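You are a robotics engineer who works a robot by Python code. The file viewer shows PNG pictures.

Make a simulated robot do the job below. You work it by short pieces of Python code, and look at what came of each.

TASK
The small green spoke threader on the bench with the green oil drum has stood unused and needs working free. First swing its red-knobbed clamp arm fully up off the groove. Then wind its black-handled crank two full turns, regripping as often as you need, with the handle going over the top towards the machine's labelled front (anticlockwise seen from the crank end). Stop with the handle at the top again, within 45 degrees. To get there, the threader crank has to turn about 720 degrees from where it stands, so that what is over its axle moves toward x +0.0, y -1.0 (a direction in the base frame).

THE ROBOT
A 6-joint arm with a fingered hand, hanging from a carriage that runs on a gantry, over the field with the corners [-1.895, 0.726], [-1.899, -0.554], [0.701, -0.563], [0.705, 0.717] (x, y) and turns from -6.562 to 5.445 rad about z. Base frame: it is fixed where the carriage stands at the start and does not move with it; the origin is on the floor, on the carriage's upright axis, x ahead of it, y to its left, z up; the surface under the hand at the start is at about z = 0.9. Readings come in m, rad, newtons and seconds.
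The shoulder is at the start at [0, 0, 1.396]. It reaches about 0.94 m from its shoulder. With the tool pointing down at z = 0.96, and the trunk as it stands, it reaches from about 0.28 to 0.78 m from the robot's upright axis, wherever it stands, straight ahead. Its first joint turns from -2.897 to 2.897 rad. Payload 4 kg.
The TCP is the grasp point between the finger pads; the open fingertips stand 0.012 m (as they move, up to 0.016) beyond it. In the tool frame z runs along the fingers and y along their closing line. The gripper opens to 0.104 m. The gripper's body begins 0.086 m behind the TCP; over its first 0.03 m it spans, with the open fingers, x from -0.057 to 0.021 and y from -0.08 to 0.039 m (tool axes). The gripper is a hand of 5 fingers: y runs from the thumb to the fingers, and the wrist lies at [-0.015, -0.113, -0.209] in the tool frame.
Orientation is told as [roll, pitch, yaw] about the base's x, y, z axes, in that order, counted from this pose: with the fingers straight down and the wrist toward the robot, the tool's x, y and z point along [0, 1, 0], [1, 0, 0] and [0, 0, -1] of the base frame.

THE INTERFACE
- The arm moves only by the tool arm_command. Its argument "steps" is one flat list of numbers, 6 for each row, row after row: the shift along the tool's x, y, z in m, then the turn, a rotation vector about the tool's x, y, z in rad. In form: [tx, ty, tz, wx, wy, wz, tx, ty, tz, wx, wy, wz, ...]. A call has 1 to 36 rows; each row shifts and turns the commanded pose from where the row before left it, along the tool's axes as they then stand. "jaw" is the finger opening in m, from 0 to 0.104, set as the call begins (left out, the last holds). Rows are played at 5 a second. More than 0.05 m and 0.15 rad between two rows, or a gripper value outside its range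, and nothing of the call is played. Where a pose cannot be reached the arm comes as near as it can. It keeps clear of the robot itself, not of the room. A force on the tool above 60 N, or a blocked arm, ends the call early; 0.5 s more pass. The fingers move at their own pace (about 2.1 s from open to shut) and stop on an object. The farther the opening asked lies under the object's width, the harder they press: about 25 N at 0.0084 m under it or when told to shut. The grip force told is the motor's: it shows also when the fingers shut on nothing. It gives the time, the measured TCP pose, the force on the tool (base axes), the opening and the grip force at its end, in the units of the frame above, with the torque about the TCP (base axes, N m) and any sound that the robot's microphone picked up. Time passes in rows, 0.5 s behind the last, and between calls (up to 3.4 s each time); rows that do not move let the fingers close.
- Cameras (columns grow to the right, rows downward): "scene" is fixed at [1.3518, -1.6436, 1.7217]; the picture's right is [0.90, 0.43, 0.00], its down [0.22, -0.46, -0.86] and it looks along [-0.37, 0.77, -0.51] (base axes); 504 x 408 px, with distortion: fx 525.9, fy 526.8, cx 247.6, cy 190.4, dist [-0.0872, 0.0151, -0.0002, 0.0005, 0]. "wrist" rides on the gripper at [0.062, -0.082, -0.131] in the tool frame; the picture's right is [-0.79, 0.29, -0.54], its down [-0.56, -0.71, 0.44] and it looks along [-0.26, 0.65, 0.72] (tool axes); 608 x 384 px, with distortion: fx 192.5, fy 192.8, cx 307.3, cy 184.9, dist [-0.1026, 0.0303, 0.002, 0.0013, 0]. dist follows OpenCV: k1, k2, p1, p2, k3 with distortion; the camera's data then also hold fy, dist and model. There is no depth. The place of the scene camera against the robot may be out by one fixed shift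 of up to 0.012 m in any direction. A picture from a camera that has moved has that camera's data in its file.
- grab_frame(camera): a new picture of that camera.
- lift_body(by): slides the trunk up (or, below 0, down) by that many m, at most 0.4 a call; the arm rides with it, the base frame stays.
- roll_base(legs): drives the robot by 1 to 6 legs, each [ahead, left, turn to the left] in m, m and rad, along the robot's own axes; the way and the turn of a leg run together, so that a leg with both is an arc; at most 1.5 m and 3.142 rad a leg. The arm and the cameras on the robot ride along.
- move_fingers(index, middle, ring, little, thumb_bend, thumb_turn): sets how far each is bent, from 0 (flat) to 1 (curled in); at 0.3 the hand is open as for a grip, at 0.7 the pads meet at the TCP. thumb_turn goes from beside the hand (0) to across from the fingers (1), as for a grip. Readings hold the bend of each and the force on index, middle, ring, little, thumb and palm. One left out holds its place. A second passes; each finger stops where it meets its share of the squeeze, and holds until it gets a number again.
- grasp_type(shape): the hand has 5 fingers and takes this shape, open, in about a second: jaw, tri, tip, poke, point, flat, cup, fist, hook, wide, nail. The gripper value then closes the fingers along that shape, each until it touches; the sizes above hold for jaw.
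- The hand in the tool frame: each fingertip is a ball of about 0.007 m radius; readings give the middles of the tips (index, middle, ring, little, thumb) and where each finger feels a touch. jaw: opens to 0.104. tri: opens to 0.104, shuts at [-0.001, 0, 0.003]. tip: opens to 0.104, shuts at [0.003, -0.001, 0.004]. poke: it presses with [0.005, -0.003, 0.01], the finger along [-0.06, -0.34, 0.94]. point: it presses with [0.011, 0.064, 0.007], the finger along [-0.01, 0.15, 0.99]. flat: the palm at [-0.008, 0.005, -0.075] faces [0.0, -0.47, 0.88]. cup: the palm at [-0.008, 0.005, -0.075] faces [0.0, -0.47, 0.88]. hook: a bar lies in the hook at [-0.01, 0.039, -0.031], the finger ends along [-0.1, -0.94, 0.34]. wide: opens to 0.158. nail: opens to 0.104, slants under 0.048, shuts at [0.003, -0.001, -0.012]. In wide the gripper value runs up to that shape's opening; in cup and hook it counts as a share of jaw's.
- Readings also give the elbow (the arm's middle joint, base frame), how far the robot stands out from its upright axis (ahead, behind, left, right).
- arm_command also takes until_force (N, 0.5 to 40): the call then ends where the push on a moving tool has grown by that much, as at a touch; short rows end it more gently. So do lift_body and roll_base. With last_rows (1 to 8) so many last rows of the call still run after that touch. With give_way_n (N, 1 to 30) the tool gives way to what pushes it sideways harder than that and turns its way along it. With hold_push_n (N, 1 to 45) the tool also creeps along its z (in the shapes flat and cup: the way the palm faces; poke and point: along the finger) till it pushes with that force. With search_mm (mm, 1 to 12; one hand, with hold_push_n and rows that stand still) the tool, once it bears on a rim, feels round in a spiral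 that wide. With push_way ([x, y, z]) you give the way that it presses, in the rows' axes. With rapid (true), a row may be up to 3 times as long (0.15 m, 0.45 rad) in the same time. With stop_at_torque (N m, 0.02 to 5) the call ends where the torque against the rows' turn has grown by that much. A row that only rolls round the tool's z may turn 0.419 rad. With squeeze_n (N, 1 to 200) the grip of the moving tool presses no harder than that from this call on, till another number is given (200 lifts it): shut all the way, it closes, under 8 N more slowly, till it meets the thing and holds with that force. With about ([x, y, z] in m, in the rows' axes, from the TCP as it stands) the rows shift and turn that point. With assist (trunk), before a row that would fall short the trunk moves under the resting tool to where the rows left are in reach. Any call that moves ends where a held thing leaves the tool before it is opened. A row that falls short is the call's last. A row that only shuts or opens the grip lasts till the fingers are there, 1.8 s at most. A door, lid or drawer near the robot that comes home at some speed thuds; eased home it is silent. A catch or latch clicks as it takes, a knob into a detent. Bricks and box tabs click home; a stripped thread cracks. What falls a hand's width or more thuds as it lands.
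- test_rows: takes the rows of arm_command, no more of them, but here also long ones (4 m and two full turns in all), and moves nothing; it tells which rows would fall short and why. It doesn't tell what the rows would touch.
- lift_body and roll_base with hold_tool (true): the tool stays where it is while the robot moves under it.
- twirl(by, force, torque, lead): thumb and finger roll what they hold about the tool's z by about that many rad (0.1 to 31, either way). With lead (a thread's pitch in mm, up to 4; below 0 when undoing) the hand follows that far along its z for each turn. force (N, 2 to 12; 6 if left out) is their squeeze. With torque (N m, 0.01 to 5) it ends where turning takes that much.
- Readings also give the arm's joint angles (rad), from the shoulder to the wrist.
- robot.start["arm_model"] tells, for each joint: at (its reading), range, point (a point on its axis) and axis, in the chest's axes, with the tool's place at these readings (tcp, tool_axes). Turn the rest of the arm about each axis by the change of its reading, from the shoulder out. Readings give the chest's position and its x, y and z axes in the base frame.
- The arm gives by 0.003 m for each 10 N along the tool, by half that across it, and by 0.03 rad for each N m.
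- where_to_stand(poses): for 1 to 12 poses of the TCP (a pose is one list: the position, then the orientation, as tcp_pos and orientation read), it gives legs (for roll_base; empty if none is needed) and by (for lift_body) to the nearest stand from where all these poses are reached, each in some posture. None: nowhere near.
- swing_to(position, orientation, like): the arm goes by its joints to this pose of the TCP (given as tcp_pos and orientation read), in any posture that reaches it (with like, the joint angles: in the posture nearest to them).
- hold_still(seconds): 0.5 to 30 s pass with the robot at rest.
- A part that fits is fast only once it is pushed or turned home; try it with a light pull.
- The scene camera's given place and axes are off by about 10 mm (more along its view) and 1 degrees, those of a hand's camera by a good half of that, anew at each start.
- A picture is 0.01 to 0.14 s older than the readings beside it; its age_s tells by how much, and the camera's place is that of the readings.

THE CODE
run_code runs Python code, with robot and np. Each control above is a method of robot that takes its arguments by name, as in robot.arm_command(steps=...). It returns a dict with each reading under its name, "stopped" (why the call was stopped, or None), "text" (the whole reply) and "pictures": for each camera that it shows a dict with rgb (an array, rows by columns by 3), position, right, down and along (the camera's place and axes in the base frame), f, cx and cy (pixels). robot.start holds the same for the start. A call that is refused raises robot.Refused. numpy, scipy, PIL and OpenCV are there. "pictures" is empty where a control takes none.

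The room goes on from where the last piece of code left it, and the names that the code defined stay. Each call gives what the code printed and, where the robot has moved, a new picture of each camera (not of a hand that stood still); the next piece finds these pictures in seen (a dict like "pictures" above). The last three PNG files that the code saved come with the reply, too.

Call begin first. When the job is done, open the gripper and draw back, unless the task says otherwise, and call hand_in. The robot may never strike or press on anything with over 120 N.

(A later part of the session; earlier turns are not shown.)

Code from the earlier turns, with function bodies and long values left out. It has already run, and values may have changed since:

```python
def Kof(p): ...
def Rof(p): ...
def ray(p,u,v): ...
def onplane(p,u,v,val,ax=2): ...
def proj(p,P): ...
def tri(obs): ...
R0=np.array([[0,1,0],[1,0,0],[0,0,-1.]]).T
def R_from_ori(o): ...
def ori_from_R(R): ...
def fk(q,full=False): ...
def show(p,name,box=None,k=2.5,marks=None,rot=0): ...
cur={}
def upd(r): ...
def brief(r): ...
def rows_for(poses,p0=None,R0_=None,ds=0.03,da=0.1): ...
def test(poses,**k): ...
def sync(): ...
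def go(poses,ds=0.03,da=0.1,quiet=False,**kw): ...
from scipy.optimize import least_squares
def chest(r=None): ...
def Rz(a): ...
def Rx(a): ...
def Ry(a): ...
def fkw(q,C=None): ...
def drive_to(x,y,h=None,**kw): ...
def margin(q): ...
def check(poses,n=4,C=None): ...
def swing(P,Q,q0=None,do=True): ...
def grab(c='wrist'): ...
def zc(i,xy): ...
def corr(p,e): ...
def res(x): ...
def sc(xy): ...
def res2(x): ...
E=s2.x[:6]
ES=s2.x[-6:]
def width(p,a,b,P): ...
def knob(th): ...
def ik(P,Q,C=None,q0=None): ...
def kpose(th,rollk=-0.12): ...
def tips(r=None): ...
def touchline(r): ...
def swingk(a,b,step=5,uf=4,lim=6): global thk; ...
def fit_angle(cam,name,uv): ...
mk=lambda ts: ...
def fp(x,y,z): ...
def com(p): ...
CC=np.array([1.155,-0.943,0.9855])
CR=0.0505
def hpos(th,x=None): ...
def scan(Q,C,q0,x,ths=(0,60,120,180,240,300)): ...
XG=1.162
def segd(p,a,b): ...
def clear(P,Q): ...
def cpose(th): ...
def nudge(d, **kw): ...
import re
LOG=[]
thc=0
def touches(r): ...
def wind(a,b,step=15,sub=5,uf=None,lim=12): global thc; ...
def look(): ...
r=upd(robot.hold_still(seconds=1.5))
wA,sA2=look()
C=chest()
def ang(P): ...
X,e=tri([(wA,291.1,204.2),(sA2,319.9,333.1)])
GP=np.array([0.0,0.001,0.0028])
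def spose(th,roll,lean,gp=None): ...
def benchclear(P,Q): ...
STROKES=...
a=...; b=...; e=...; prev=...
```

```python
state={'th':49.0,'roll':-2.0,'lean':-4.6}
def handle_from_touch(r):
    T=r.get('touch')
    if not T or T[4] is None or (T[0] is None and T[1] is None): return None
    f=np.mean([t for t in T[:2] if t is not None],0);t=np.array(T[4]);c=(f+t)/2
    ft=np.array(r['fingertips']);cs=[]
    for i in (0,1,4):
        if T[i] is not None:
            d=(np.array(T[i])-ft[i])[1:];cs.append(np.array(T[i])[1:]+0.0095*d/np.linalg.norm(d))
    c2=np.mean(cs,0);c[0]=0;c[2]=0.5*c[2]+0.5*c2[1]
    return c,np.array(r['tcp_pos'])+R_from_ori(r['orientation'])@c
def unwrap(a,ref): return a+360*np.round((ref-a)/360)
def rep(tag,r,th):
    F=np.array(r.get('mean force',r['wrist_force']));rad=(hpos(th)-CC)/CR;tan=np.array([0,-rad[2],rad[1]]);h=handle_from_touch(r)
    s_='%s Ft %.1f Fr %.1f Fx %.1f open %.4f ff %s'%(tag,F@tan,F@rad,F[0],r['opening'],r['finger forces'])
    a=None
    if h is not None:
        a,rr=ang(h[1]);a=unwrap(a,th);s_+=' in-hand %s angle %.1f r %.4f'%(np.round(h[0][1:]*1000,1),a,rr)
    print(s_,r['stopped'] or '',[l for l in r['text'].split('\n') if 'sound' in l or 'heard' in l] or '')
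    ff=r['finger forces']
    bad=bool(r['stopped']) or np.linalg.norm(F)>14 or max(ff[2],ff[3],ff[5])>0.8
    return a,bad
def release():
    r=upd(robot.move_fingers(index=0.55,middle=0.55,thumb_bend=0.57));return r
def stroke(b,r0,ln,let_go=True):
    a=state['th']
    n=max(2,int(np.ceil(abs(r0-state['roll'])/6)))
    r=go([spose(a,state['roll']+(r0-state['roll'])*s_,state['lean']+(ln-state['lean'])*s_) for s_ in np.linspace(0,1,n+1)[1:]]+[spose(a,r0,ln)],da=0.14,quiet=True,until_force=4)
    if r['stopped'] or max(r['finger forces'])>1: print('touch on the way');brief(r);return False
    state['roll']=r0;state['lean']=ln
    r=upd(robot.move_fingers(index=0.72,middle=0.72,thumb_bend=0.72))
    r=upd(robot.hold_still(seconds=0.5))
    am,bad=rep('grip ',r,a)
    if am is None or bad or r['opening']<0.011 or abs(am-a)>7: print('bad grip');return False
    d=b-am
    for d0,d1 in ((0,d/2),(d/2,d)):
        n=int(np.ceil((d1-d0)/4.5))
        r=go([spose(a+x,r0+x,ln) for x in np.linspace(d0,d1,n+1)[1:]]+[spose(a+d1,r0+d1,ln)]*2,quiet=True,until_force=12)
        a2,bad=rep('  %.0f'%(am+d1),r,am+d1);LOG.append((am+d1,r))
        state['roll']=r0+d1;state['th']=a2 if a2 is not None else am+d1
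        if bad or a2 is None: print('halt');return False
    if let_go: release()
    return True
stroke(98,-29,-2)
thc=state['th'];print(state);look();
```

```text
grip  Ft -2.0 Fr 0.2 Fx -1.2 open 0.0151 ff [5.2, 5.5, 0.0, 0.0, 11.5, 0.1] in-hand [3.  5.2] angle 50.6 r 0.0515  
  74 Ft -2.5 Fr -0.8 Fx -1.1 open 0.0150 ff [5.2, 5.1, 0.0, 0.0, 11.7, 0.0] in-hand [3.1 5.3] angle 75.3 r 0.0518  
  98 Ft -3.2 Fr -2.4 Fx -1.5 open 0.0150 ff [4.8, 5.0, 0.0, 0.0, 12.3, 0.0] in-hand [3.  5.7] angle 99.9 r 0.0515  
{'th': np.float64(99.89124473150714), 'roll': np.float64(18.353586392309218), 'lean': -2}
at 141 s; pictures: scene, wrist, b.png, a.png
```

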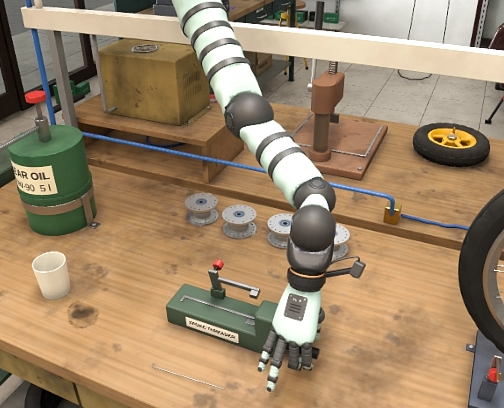

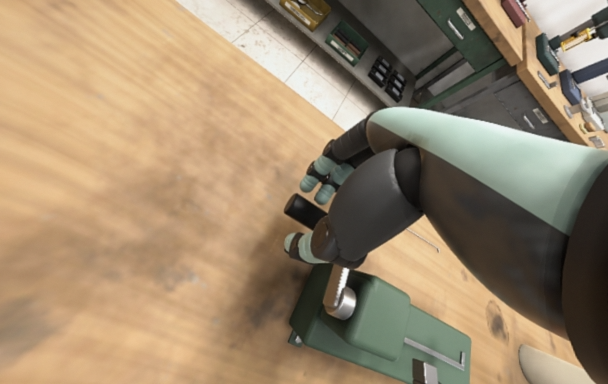

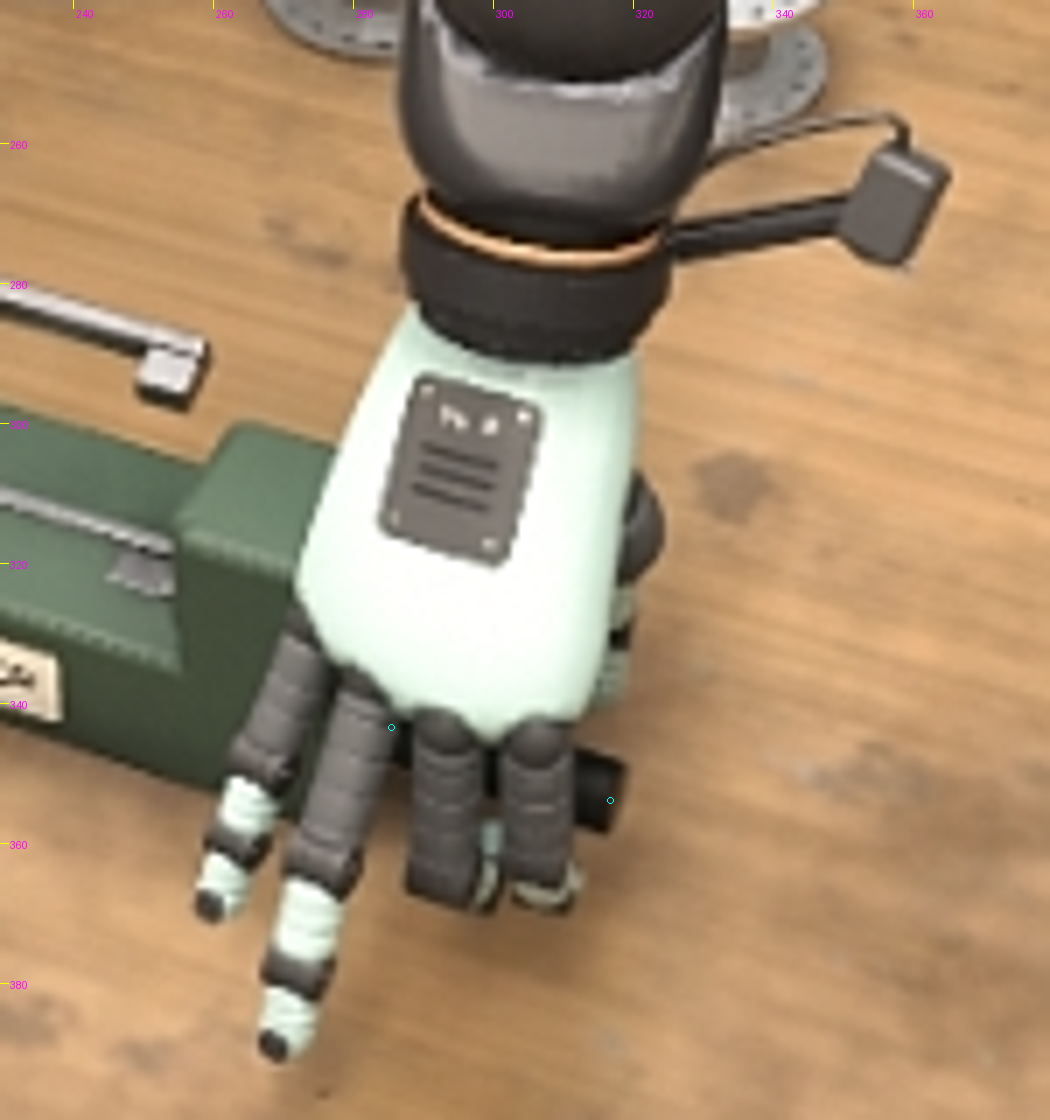

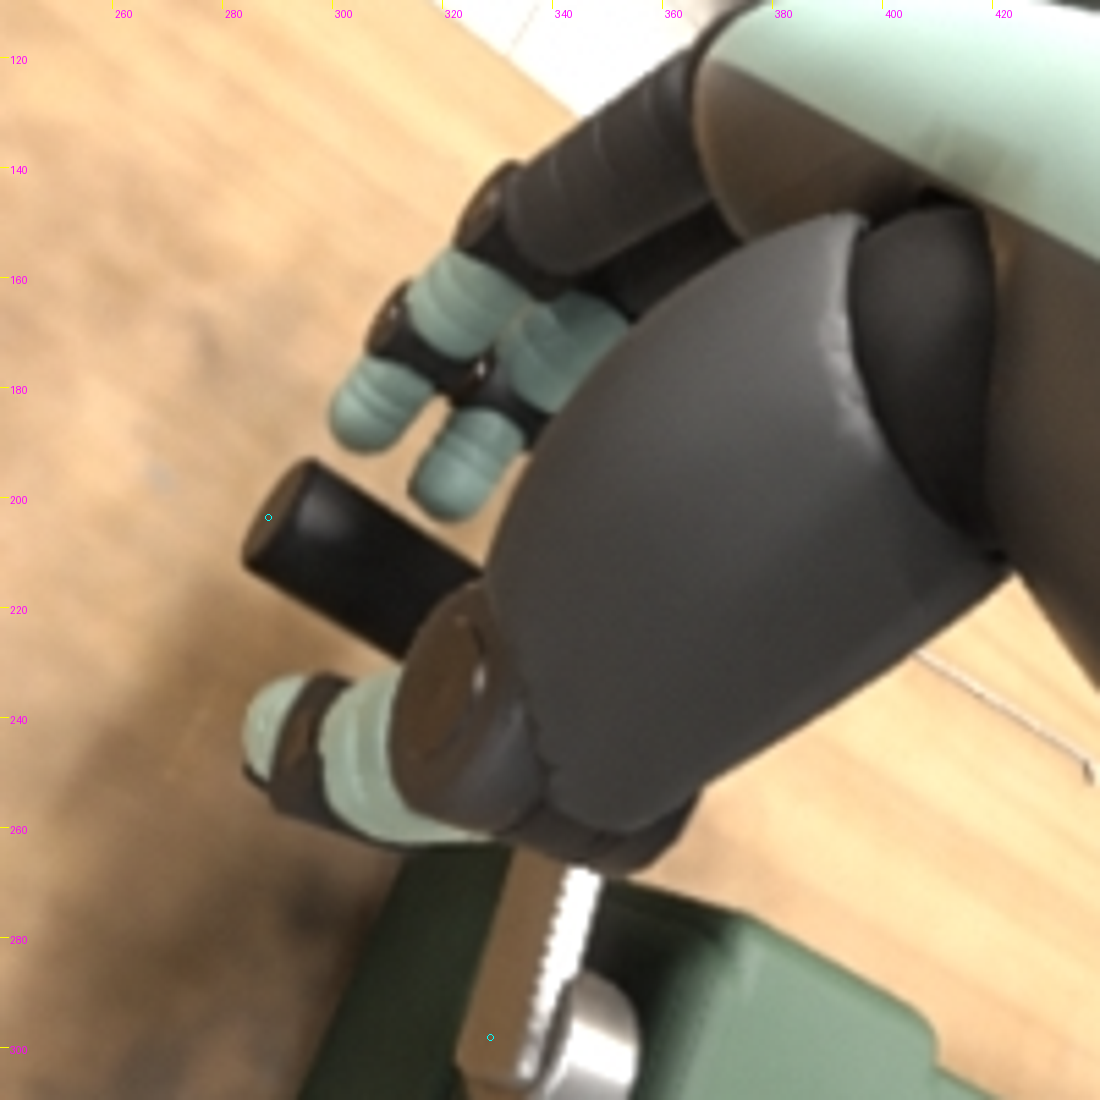

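```python
GP=np.array([0.0,0.002,0.0025]);state['th']-=1.5
ok=stroke(142,-23,-2)
if ok:
    state['th']-=1;ok=stroke(183,-20,0.5)
thc=state['th'];print(ok,state);look();
```

```text
grip  Ft -1.3 Fr -4.8 Fx -2.1 open 0.0152 ff [4.3, 4.4, 0.1, 0.0, 12.0, 0.1] in-hand [3.6 4.2] angle 100.2 r 0.0527  
  121 Ft -2.1 Fr -4.8 Fx -2.7 open 0.0151 ff [4.8, 4.7, 0.0, 0.0, 11.8, 0.0] in-hand [3.4 5.4] angle 120.4 r 0.0526  
  142 Ft -2.0 Fr -5.6 Fx -1.9 open 0.0151 ff [4.9, 4.3, 0.0, 0.0, 12.2, 0.1] in-hand [3.  3.2] angle 138.0 r 0.0510  
grip  Ft 2.2 Fr -1.9 Fx -1.5 open 0.0150 ff [2.9, 3.8, 0.0, 0.0, 9.0, 0.0] in-hand [2.  2.9] angle 138.7 r 0.0522  
  161 Ft -1.7 Fr 0.4 Fx -0.6 open 0.0148 ff [4.0, 5.3, 0.1, 0.0, 8.0, 0.0] in-hand [3.6 3.7] angle 157.4 r 0.0531  
  183 Ft -1.7 Fr 0.0 Fx -1.0 open 0.0148 ff [4.1, 5.3, 0.0, 0.1, 7.6, 0.1] in-hand [3.6 1.7] angle 178.6 r 0.0509  
True {'th': np.float64(178.56463383525698), 'roll': np.float64(24.345905477887243), 'lean': 0.5}
at 158 s; pictures: scene, wrist, b.png, a.png
```

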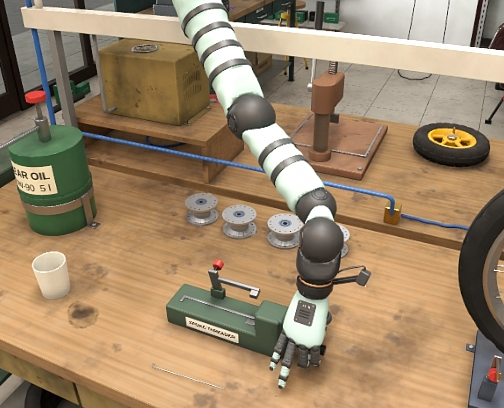

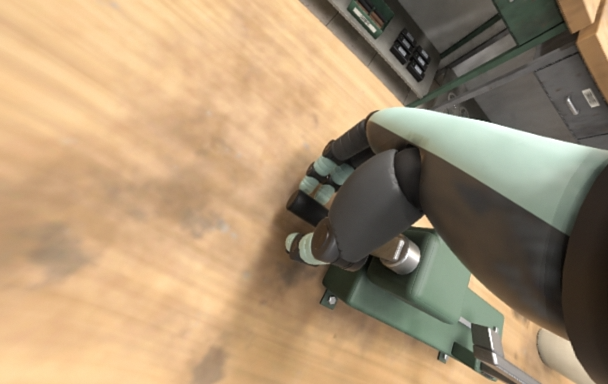

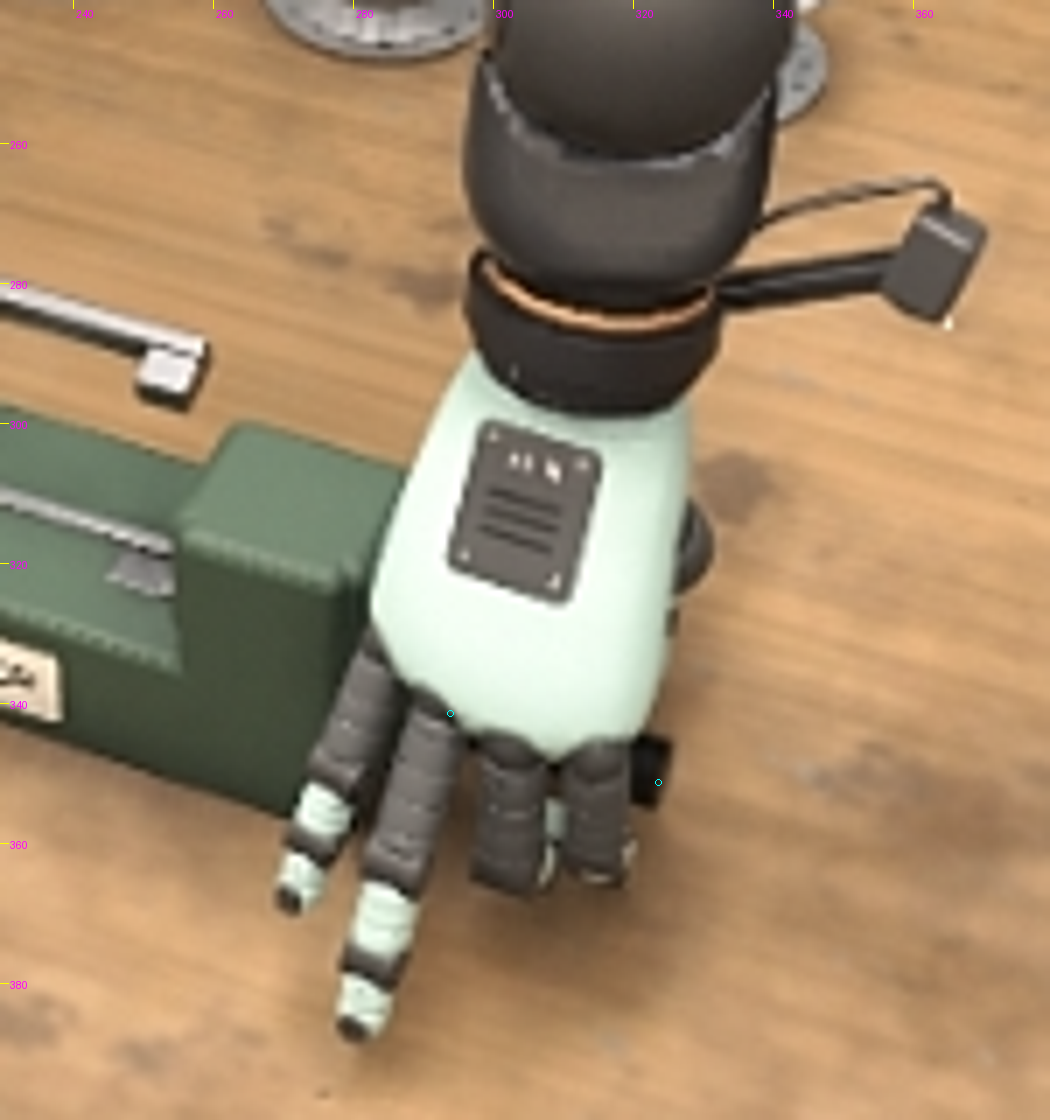

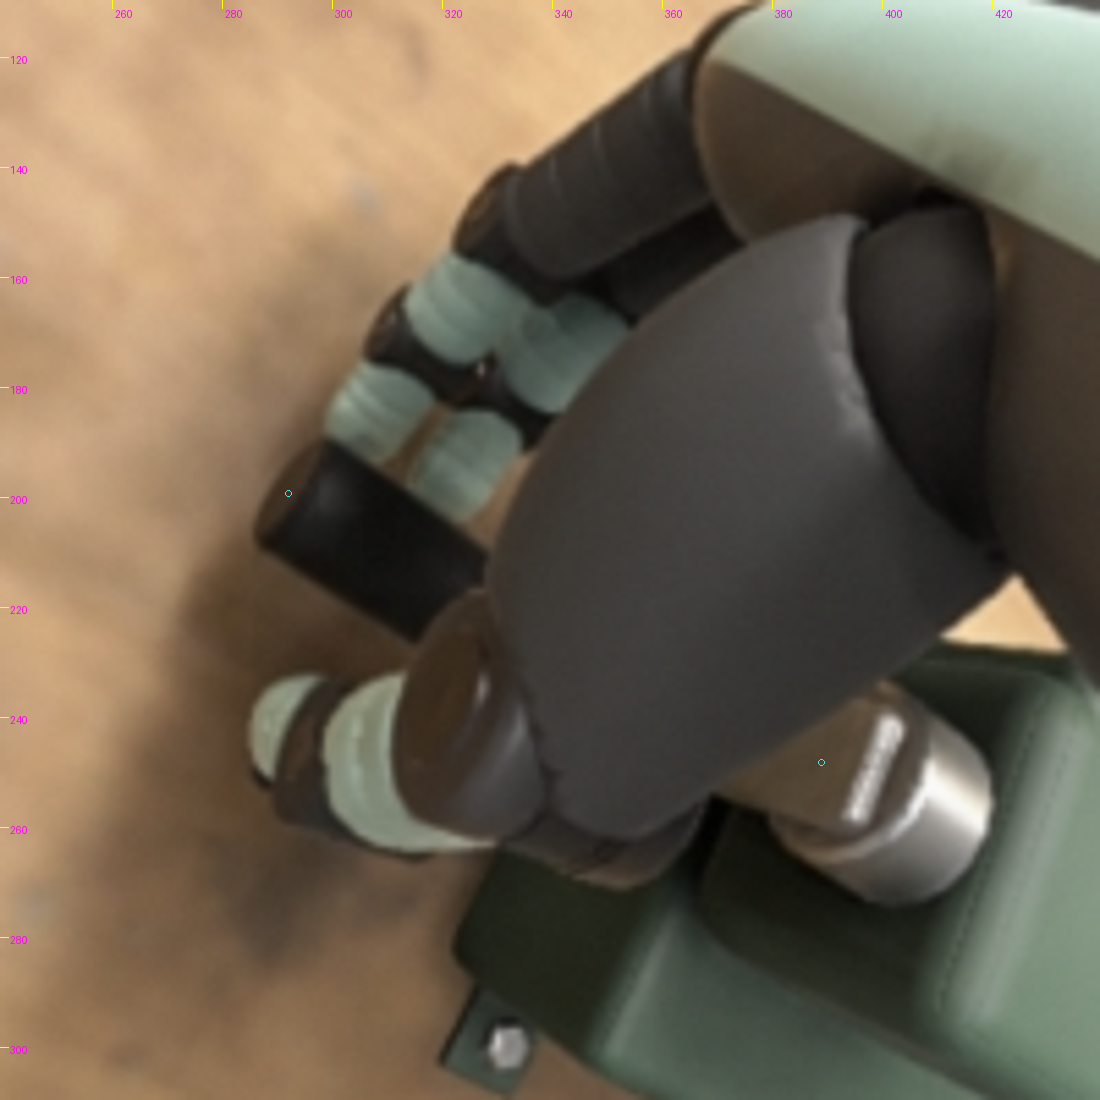

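```python
def precheck(a,b,r0,ln,prev):
    seq=[(a,prev[0]+(r0-prev[0])*s_,prev[1]+(ln-prev[1])*s_) for s_ in (0.2,0.4,0.6,0.8)]+[(t,r0+t-a,ln) for t in np.linspace(a,b,5)]
    q=[-0.4,0.6,0,0.9,1.1,-0.9,0];w=0;m=9;cl=9;bc=9;e4=9;C=chest()
    for x in seq:
        P,Q=spose(*x);q,e=ik(P,Q,C,q);w=max(w,e);m=min(m,margin(q));cl=min(cl,clear(P,Q));bc=min(bc,benchclear(P,Q));e4=min(e4,q[3])
    print('plan',round(a),b,r0,round(r0+b-a),ln,'err %.4f margin %.2f elbow %.2f clear %.4f bench %.4f'%(w,m,e4,cl,bc))
    return w<5e-4 and cl>0.002 and bc>0.006
def do(list_):
    for b,r0,ln in list_:
        if not precheck(state['th'],b,r0,ln,(state['roll'],state['lean'])): print('not run');return False
        if not stroke(b,r0,ln): return False
    return True
ok=do([(214,-13,6),(250,-17,6),(300,-28,3)])
thc=state['th'];print(ok,state);look();
```

```text
plan 179 214 -13 22 6 err 0.0000 margin 0.26 elbow 0.30 clear 0.0100 bench 0.0159
grip  Ft 1.8 Fr 0.1 Fx -0.6 open 0.0139 ff [4.7, 4.5, 0.1, 0.0, 10.6, 0.1] in-hand [2.8 1.3] angle 178.0 r 0.0509  
  196 Ft -2.1 Fr 2.7 Fx -1.1 open 0.0140 ff [5.5, 5.6, 0.0, 0.0, 10.0, 0.0] in-hand [3.9 1.5] angle 192.4 r 0.0504  
  214 Ft -2.7 Fr 3.0 Fx 0.4 open 0.0141 ff [5.5, 5.6, 0.0, 0.1, 9.9, 0.0] in-hand [4.6 1.9] angle 210.5 r 0.0521  
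plan 210 250 -17 23 6 err 0.0000 margin 0.31 elbow 0.40 clear 0.0036 bench 0.0206
grip  Ft 1.9 Fr 1.3 Fx -0.9 open 0.0141 ff [3.2, 4.4, 0.0, 0.0, 10.5, 0.0] in-hand [2.2 2.8] angle 207.6 r 0.0508  
  229 Ft -2.3 Fr 3.0 Fx -0.1 open 0.0142 ff [4.1, 5.1, 0.1, 0.1, 9.3, 0.0] in-hand [2.9 2.8] angle 228.6 r 0.0495  
  250 Ft -2.5 Fr 2.2 Fx -0.0 open 0.0142 ff [4.0, 5.2, 0.1, 0.1, 9.3, 0.1] in-hand [2.5 2.1] angle 250.1 r 0.0508  
plan 250 300 -28 22 3 err 0.0000 margin 0.11 elbow 0.53 clear 0.0032 bench 0.0409
grip  Ft -0.4 Fr -0.0 Fx -0.3 open 0.0131 ff [4.0, 4.4, 0.0, 0.0, 8.4, 0.1] in-hand [2.4 1. ] angle 249.6 r 0.0481  
  275 Ft -3.4 Fr -0.7 Fx -2.6 open 0.0129 ff [4.6, 4.6, 0.0, 0.1, 7.9, 0.1] in-hand [2.5 1.8] angle 273.6 r 0.0479  
  300 Ft -3.3 Fr -2.2 Fx -0.9 open 0.0129 ff [4.4, 4.4, 0.1, 0.0, 8.0, 0.0] in-hand [3.1 0.5] angle 302.5 r 0.0466  
True {'th': np.float64(302.51962674492876), 'roll': np.float64(22.36279219266936), 'lean': 3}
at 182 s; pictures: scene, wrist, b.png, a.png
```

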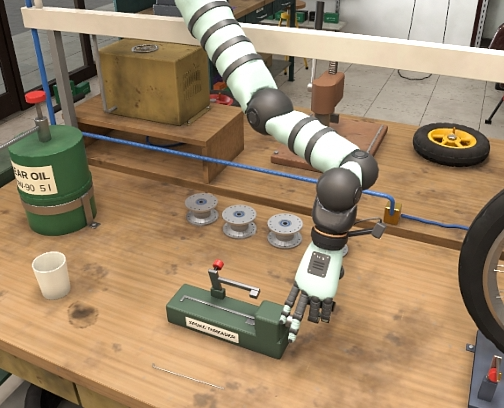

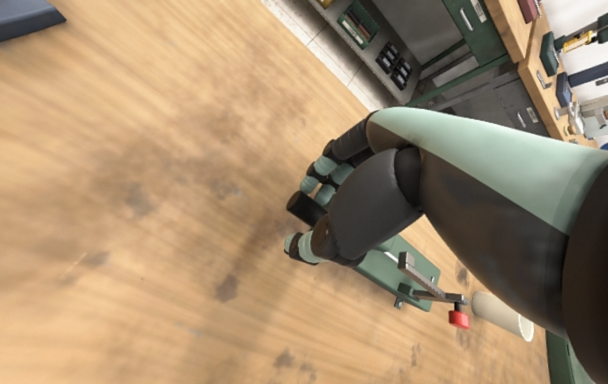

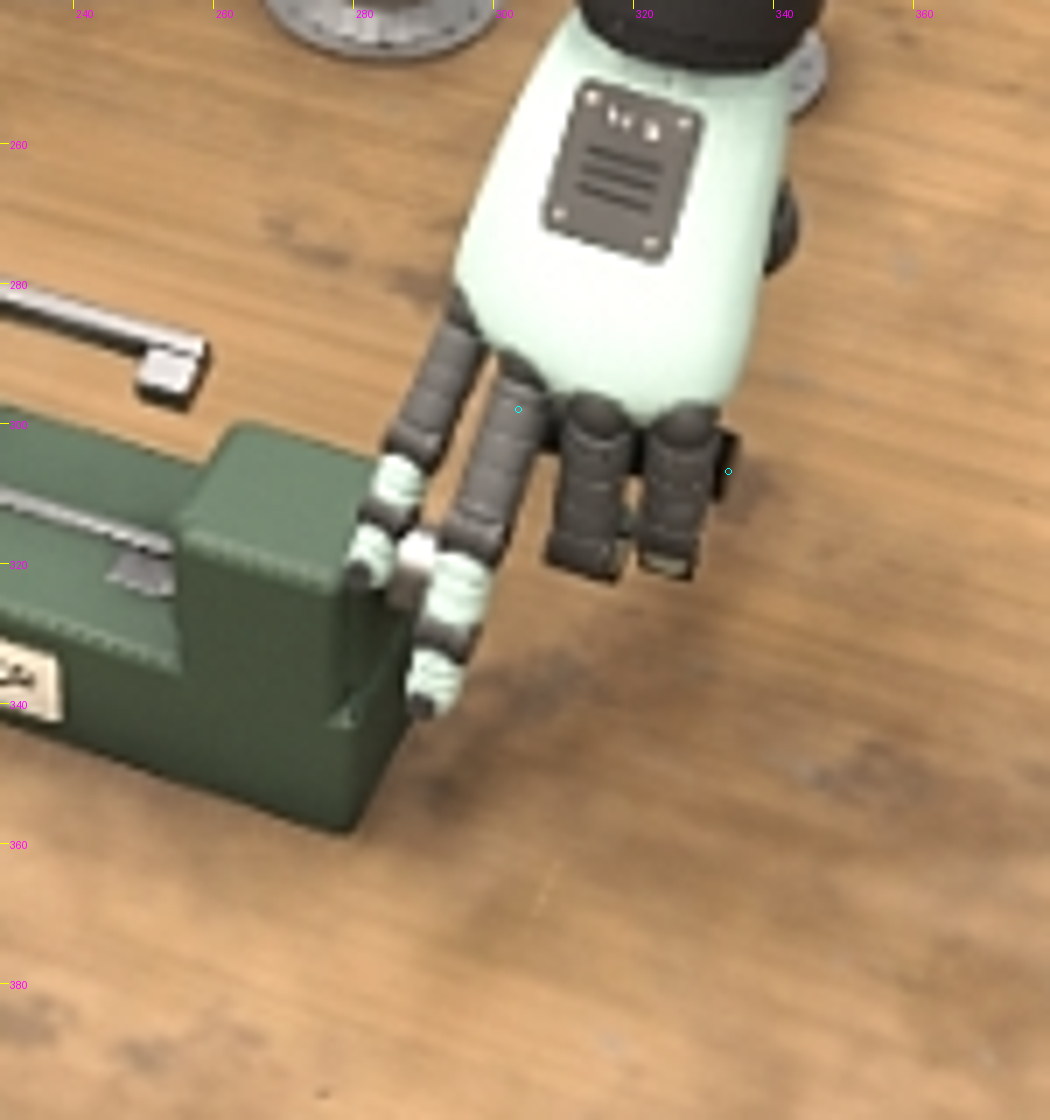

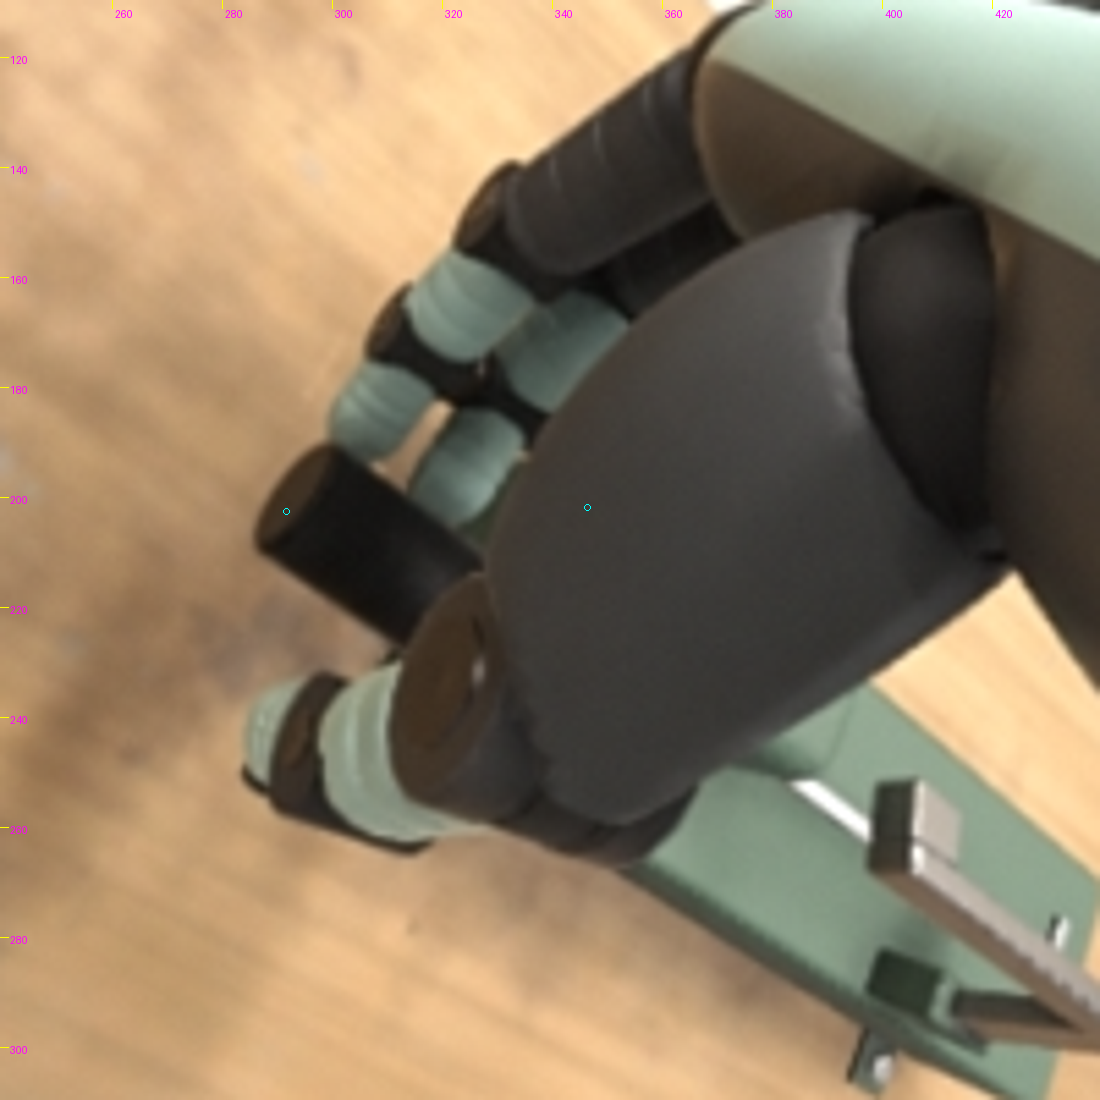

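```python
H=np.array([handle_from_touch(r)[1] for t,r in LOG if handle_from_touch(r) is not None])
f=least_squares(lambda x:np.hypot(H[:,1]-x[0],H[:,2]-x[1])-x[2],[CC[1],CC[2],CR]);print(f.x,np.abs(f.fun).max())
old=hpos(state['th'])
CC[1]=0.3*CC[1]+0.7*f.x[0];CC[2]=0.3*CC[2]+0.7*f.x[1];CR=0.05
state['th']=unwrap(ang(old)[0],state['th'])-1;print(CC,state)
ok=do([(355,-32,-2),(408,-32,-2),(458,-29,-2)])
thc=state['th'];print(ok,state);look();
```

```text
[-0.9445  0.9837  0.0499] 0.0016604154228588436
[ 1.155  -0.944   0.9842] {'th': np.float64(302.0945279731854), 'roll': np.float64(22.36279219266936), 'lean': 3}
plan 302 355 -32 21 -2 err 0.0000 margin 0.09 elbow 0.90 clear 0.0299 bench 0.0814
grip  Ft -0.7 Fr 1.8 Fx -0.6 open 0.0144 ff [4.7, 5.1, 0.1, 0.0, 10.7, 0.0] in-hand [3.3 2.1] angle 303.7 r 0.0490  
  329 Ft -3.6 Fr 1.3 Fx -2.4 open 0.0144 ff [4.1, 4.5, 0.0, 0.0, 11.5, 0.0] in-hand [2.7 2.6] angle 327.1 r 0.0496  
  355 Ft -2.8 Fr 1.9 Fx -2.5 open 0.0144 ff [4.2, 4.6, 0.0, 0.0, 11.0, 0.0] in-hand [2.8 3.2] angle 352.4 r 0.0484  
plan 352 408 -32 24 -2 err 0.0000 margin 0.15 elbow 0.75 clear 0.0648 bench 0.0946
grip  Ft -1.9 Fr 0.4 Fx -0.8 open 0.0143 ff [4.3, 4.1, 0.0, 0.1, 11.0, 0.1] in-hand [2.9 3.3] angle 354.0 r 0.0489  
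  381 Ft -2.5 Fr -0.9 Fx -1.9 open 0.0142 ff [4.1, 4.0, 0.0, 0.0, 10.7, 0.0] in-hand [2.6 2.1] angle 381.0 r 0.0504  
  408 Ft -3.3 Fr -3.2 Fx 0.6 open 0.0142 ff [3.9, 3.7, 0.0, 0.1, 10.7, 0.1] in-hand [2.7 2.3] angle 406.5 r 0.0496  
plan 406 458 -29 23 -2 err 0.0000 margin 0.31 elbow 0.60 clear 0.0652 bench 0.0560
grip  Ft -2.5 Fr -2.4 Fx -0.8 open 0.0148 ff [3.6, 4.6, 0.0, 0.0, 11.2, 0.0] in-hand [2.9 2.3] angle 406.9 r 0.0510  
  432 Ft -0.3 Fr -2.1 Fx 0.4 open 0.0138 ff [1.6, 2.6, 0.0, 0.0, 5.3, 0.0] in-hand [-0.7  1.9] angle 432.4 r 0.0488  
t 208.8 tcp [1.1642, -0.991, 0.9912] ori [0.027, 0.137, -1.563] F [0.5, 4.2, 0.2] T [0.02, -0.01, 0.02] open 0.0075 gf 4.8 ff [0.7, 2.7, 0.0, 0.0, 6.2, 0.0] q [-0.286, 0.714, 0.0, 0.792, 0.866, -1.023, 0.155] elbow [0.9292, -0.6994, 1.271] STOP stopped in row 5: the held thing left the tool; the commanded pose is now the measured one
    ['touch: [[0.0078, 0.0081, -0.0037], [-0.0103, 0.0047, -0.0008], -, -, [0.0032, -0.0089, -0.0051]]', "joints allow a turn about the tool's z of: [0.175, -1.396]", 'stopped in row 5: the held thing left the tool; the commanded pose is now the measured one']
  458 Ft 0.4 Fr -4.2 Fx 0.5 open 0.0075 ff [0.7, 2.7, 0.0, 0.0, 6.2, 0.0] in-hand [-1.3 -7.6] angle 432.6 r 0.0490 stopped in row 5: the held thing left the tool; the commanded pose is now the measured one 
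halt
False {'th': np.float64(432.58115409182744), 'roll': np.float64(22.10451299541552), 'lean': -2}
at 209 s; pictures: scene, wrist, b.png, a.png
```

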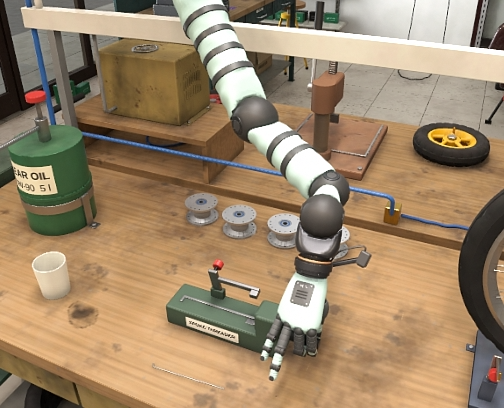

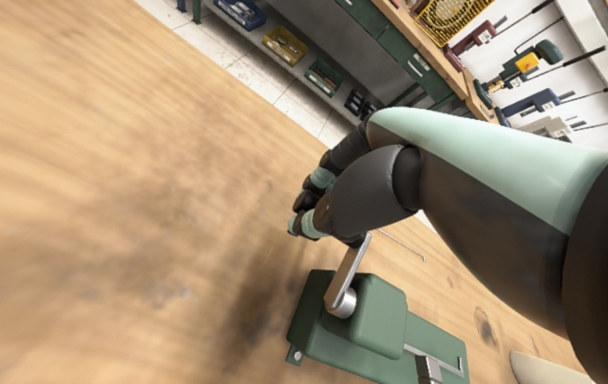

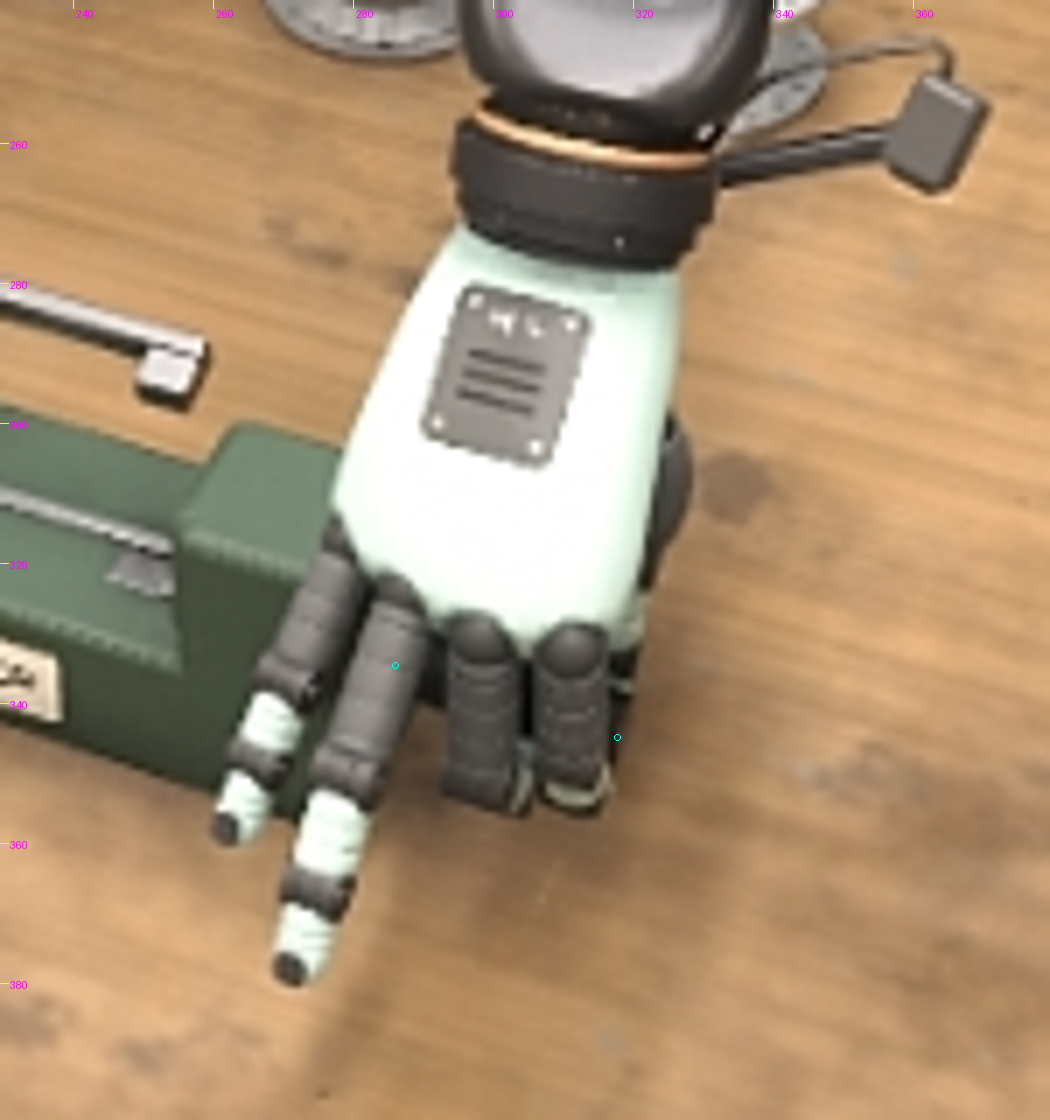

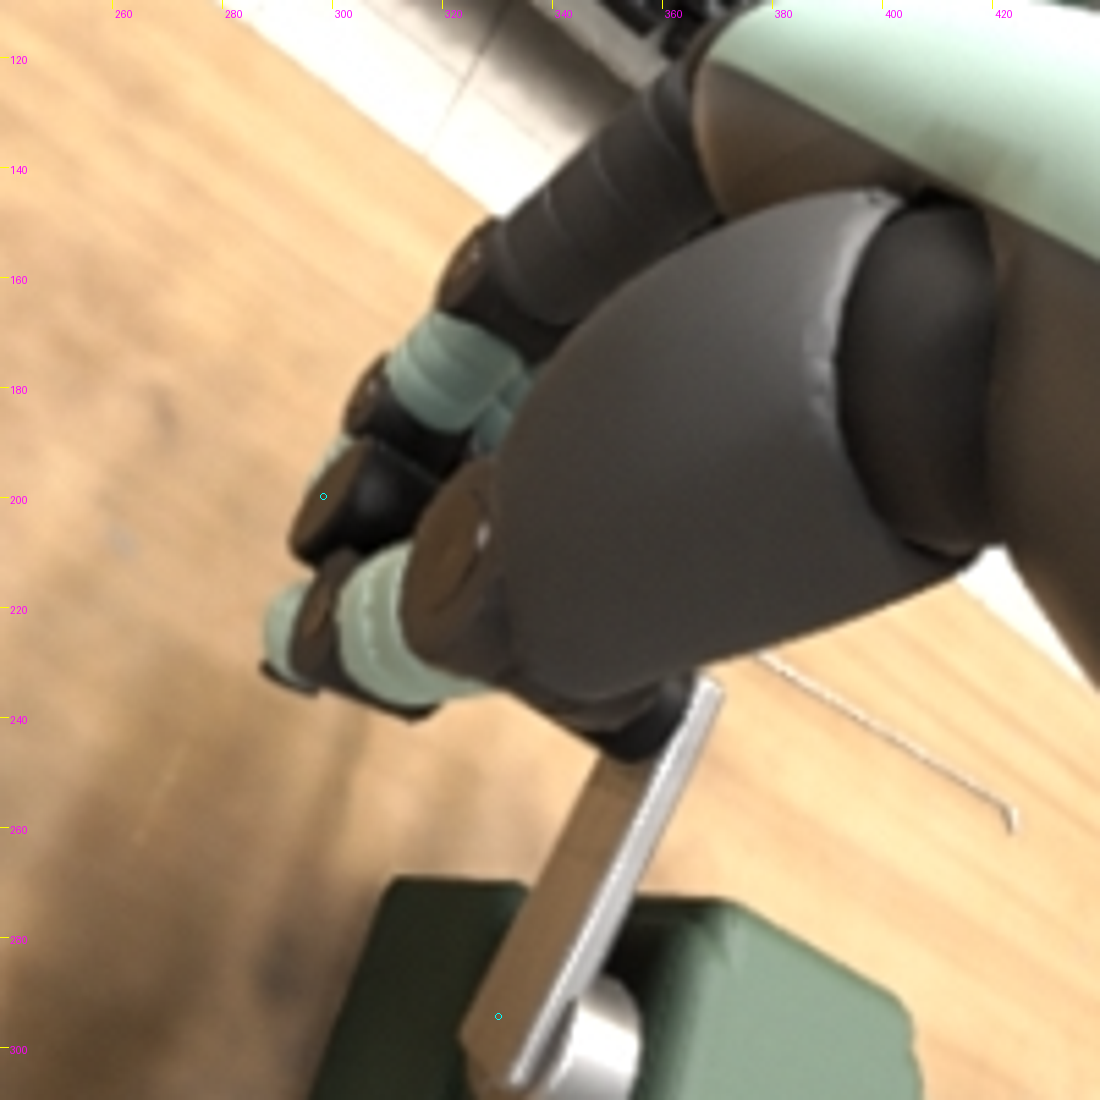

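```python
print(LOG[-2][1]['text'])
r=release();brief(r)
r=upd(robot.hold_still(seconds=0.5));sync()
state['roll']=7.8;state['th']=432.0
ok=do([(456,-20,-2)])
thc=state['th'];print(ok,state);look();
```

```text
time: 207.5
tcp_pos: [1.1653, -0.9911, 1.0009]
orientation: [0.03, -0.075, -1.565]
wrist_force: [1.2, 2.1, 0.5]
mean force: [0.39, 2.15, -0.32]
wrist_torque: [0.0, -0.01, 0.05]
opening: 0.0138
gripper_force: 4.9
shape: fingers
bend: [0.64, 0.64, 0.0, 0.0, 0.7, 1.0]
finger forces: [1.6, 2.6, 0.0, 0.0, 5.3, 0.0]
fingertips: [[0.0069, 0.0143, 0.0052], [-0.0103, 0.0139, 0.0032], [-0.0348, 0.0975, -0.024], [-0.0591, 0.0749, -0.0367], [0.0032, -0.0152, 0.0053]]
touch: [[0.0071, 0.0097, 0.0038], [-0.0102, 0.0081, 0.0033], -, -, [0.0034, -0.0104, 0.0025]]
joint angles: [-0.368, 0.634, 0.0, 0.901, 1.004, -0.829, 0.096]
elbow: [0.9197, -0.6712, 1.2499]
joints allow a turn about the tool's z of: [0.349, -1.745]
trunk travel left (down, up): [-0.48, 0.118]
robot x, y, heading: [0.6957, -0.5557, -0.853]
stands out: [0.699, 0.097, 0.232, 0.122]
chest position: [0.6968, -0.5522, 1.5299]
chest axes: [[0.6563, -0.7545, -0.0004], [0.7545, 0.6563, 0.0001], [0.0001, -0.0004, 1.0]]
t 210.7 tcp [1.1643, -0.9943, 0.9913] ori [0.028, 0.137, -1.565] F [-0.2, 0.3, 0.5] T [0.02, 0.02, 0.0] open 0.0378 gf 0.1 ff [0.0, 0.0, 0.0, 0.0, 0.0, 0.0] q [-0.284, 0.716, 0.0, 0.789, 0.86, -1.021, 0.159] elbow [0.9308, -0.7032, 1.2705] STOP None
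    ['mean force: [0.07, 0.03, 0.19]']
plan 432 456 -20 4 -2 err 0.0000 margin 0.39 elbow 0.81 clear 0.0566 bench 0.0664
grip  Ft -1.9 Fr -1.8 Fx -1.1 open 0.0153 ff [3.9, 5.4, 0.0, 0.0, 10.9, 0.0] in-hand [5.4 2.2] angle 429.8 r 0.0515  
  443 Ft -1.7 Fr -2.6 Fx -0.1 open 0.0152 ff [4.0, 4.9, 0.0, 0.0, 11.1, 0.0] in-hand [4.9 1.7] angle 442.0 r 0.0507  
  456 Ft -1.5 Fr -3.3 Fx -0.4 open 0.0150 ff [3.6, 4.6, 0.0, 0.1, 11.3, 0.0] in-hand [4.4 2.8] angle 456.4 r 0.0506  
True {'th': np.float64(456.35515166738446), 'roll': np.float64(6.1796050486534), 'lean': -2}
at 219 s; pictures: scene, wrist, b.png, a.png
```

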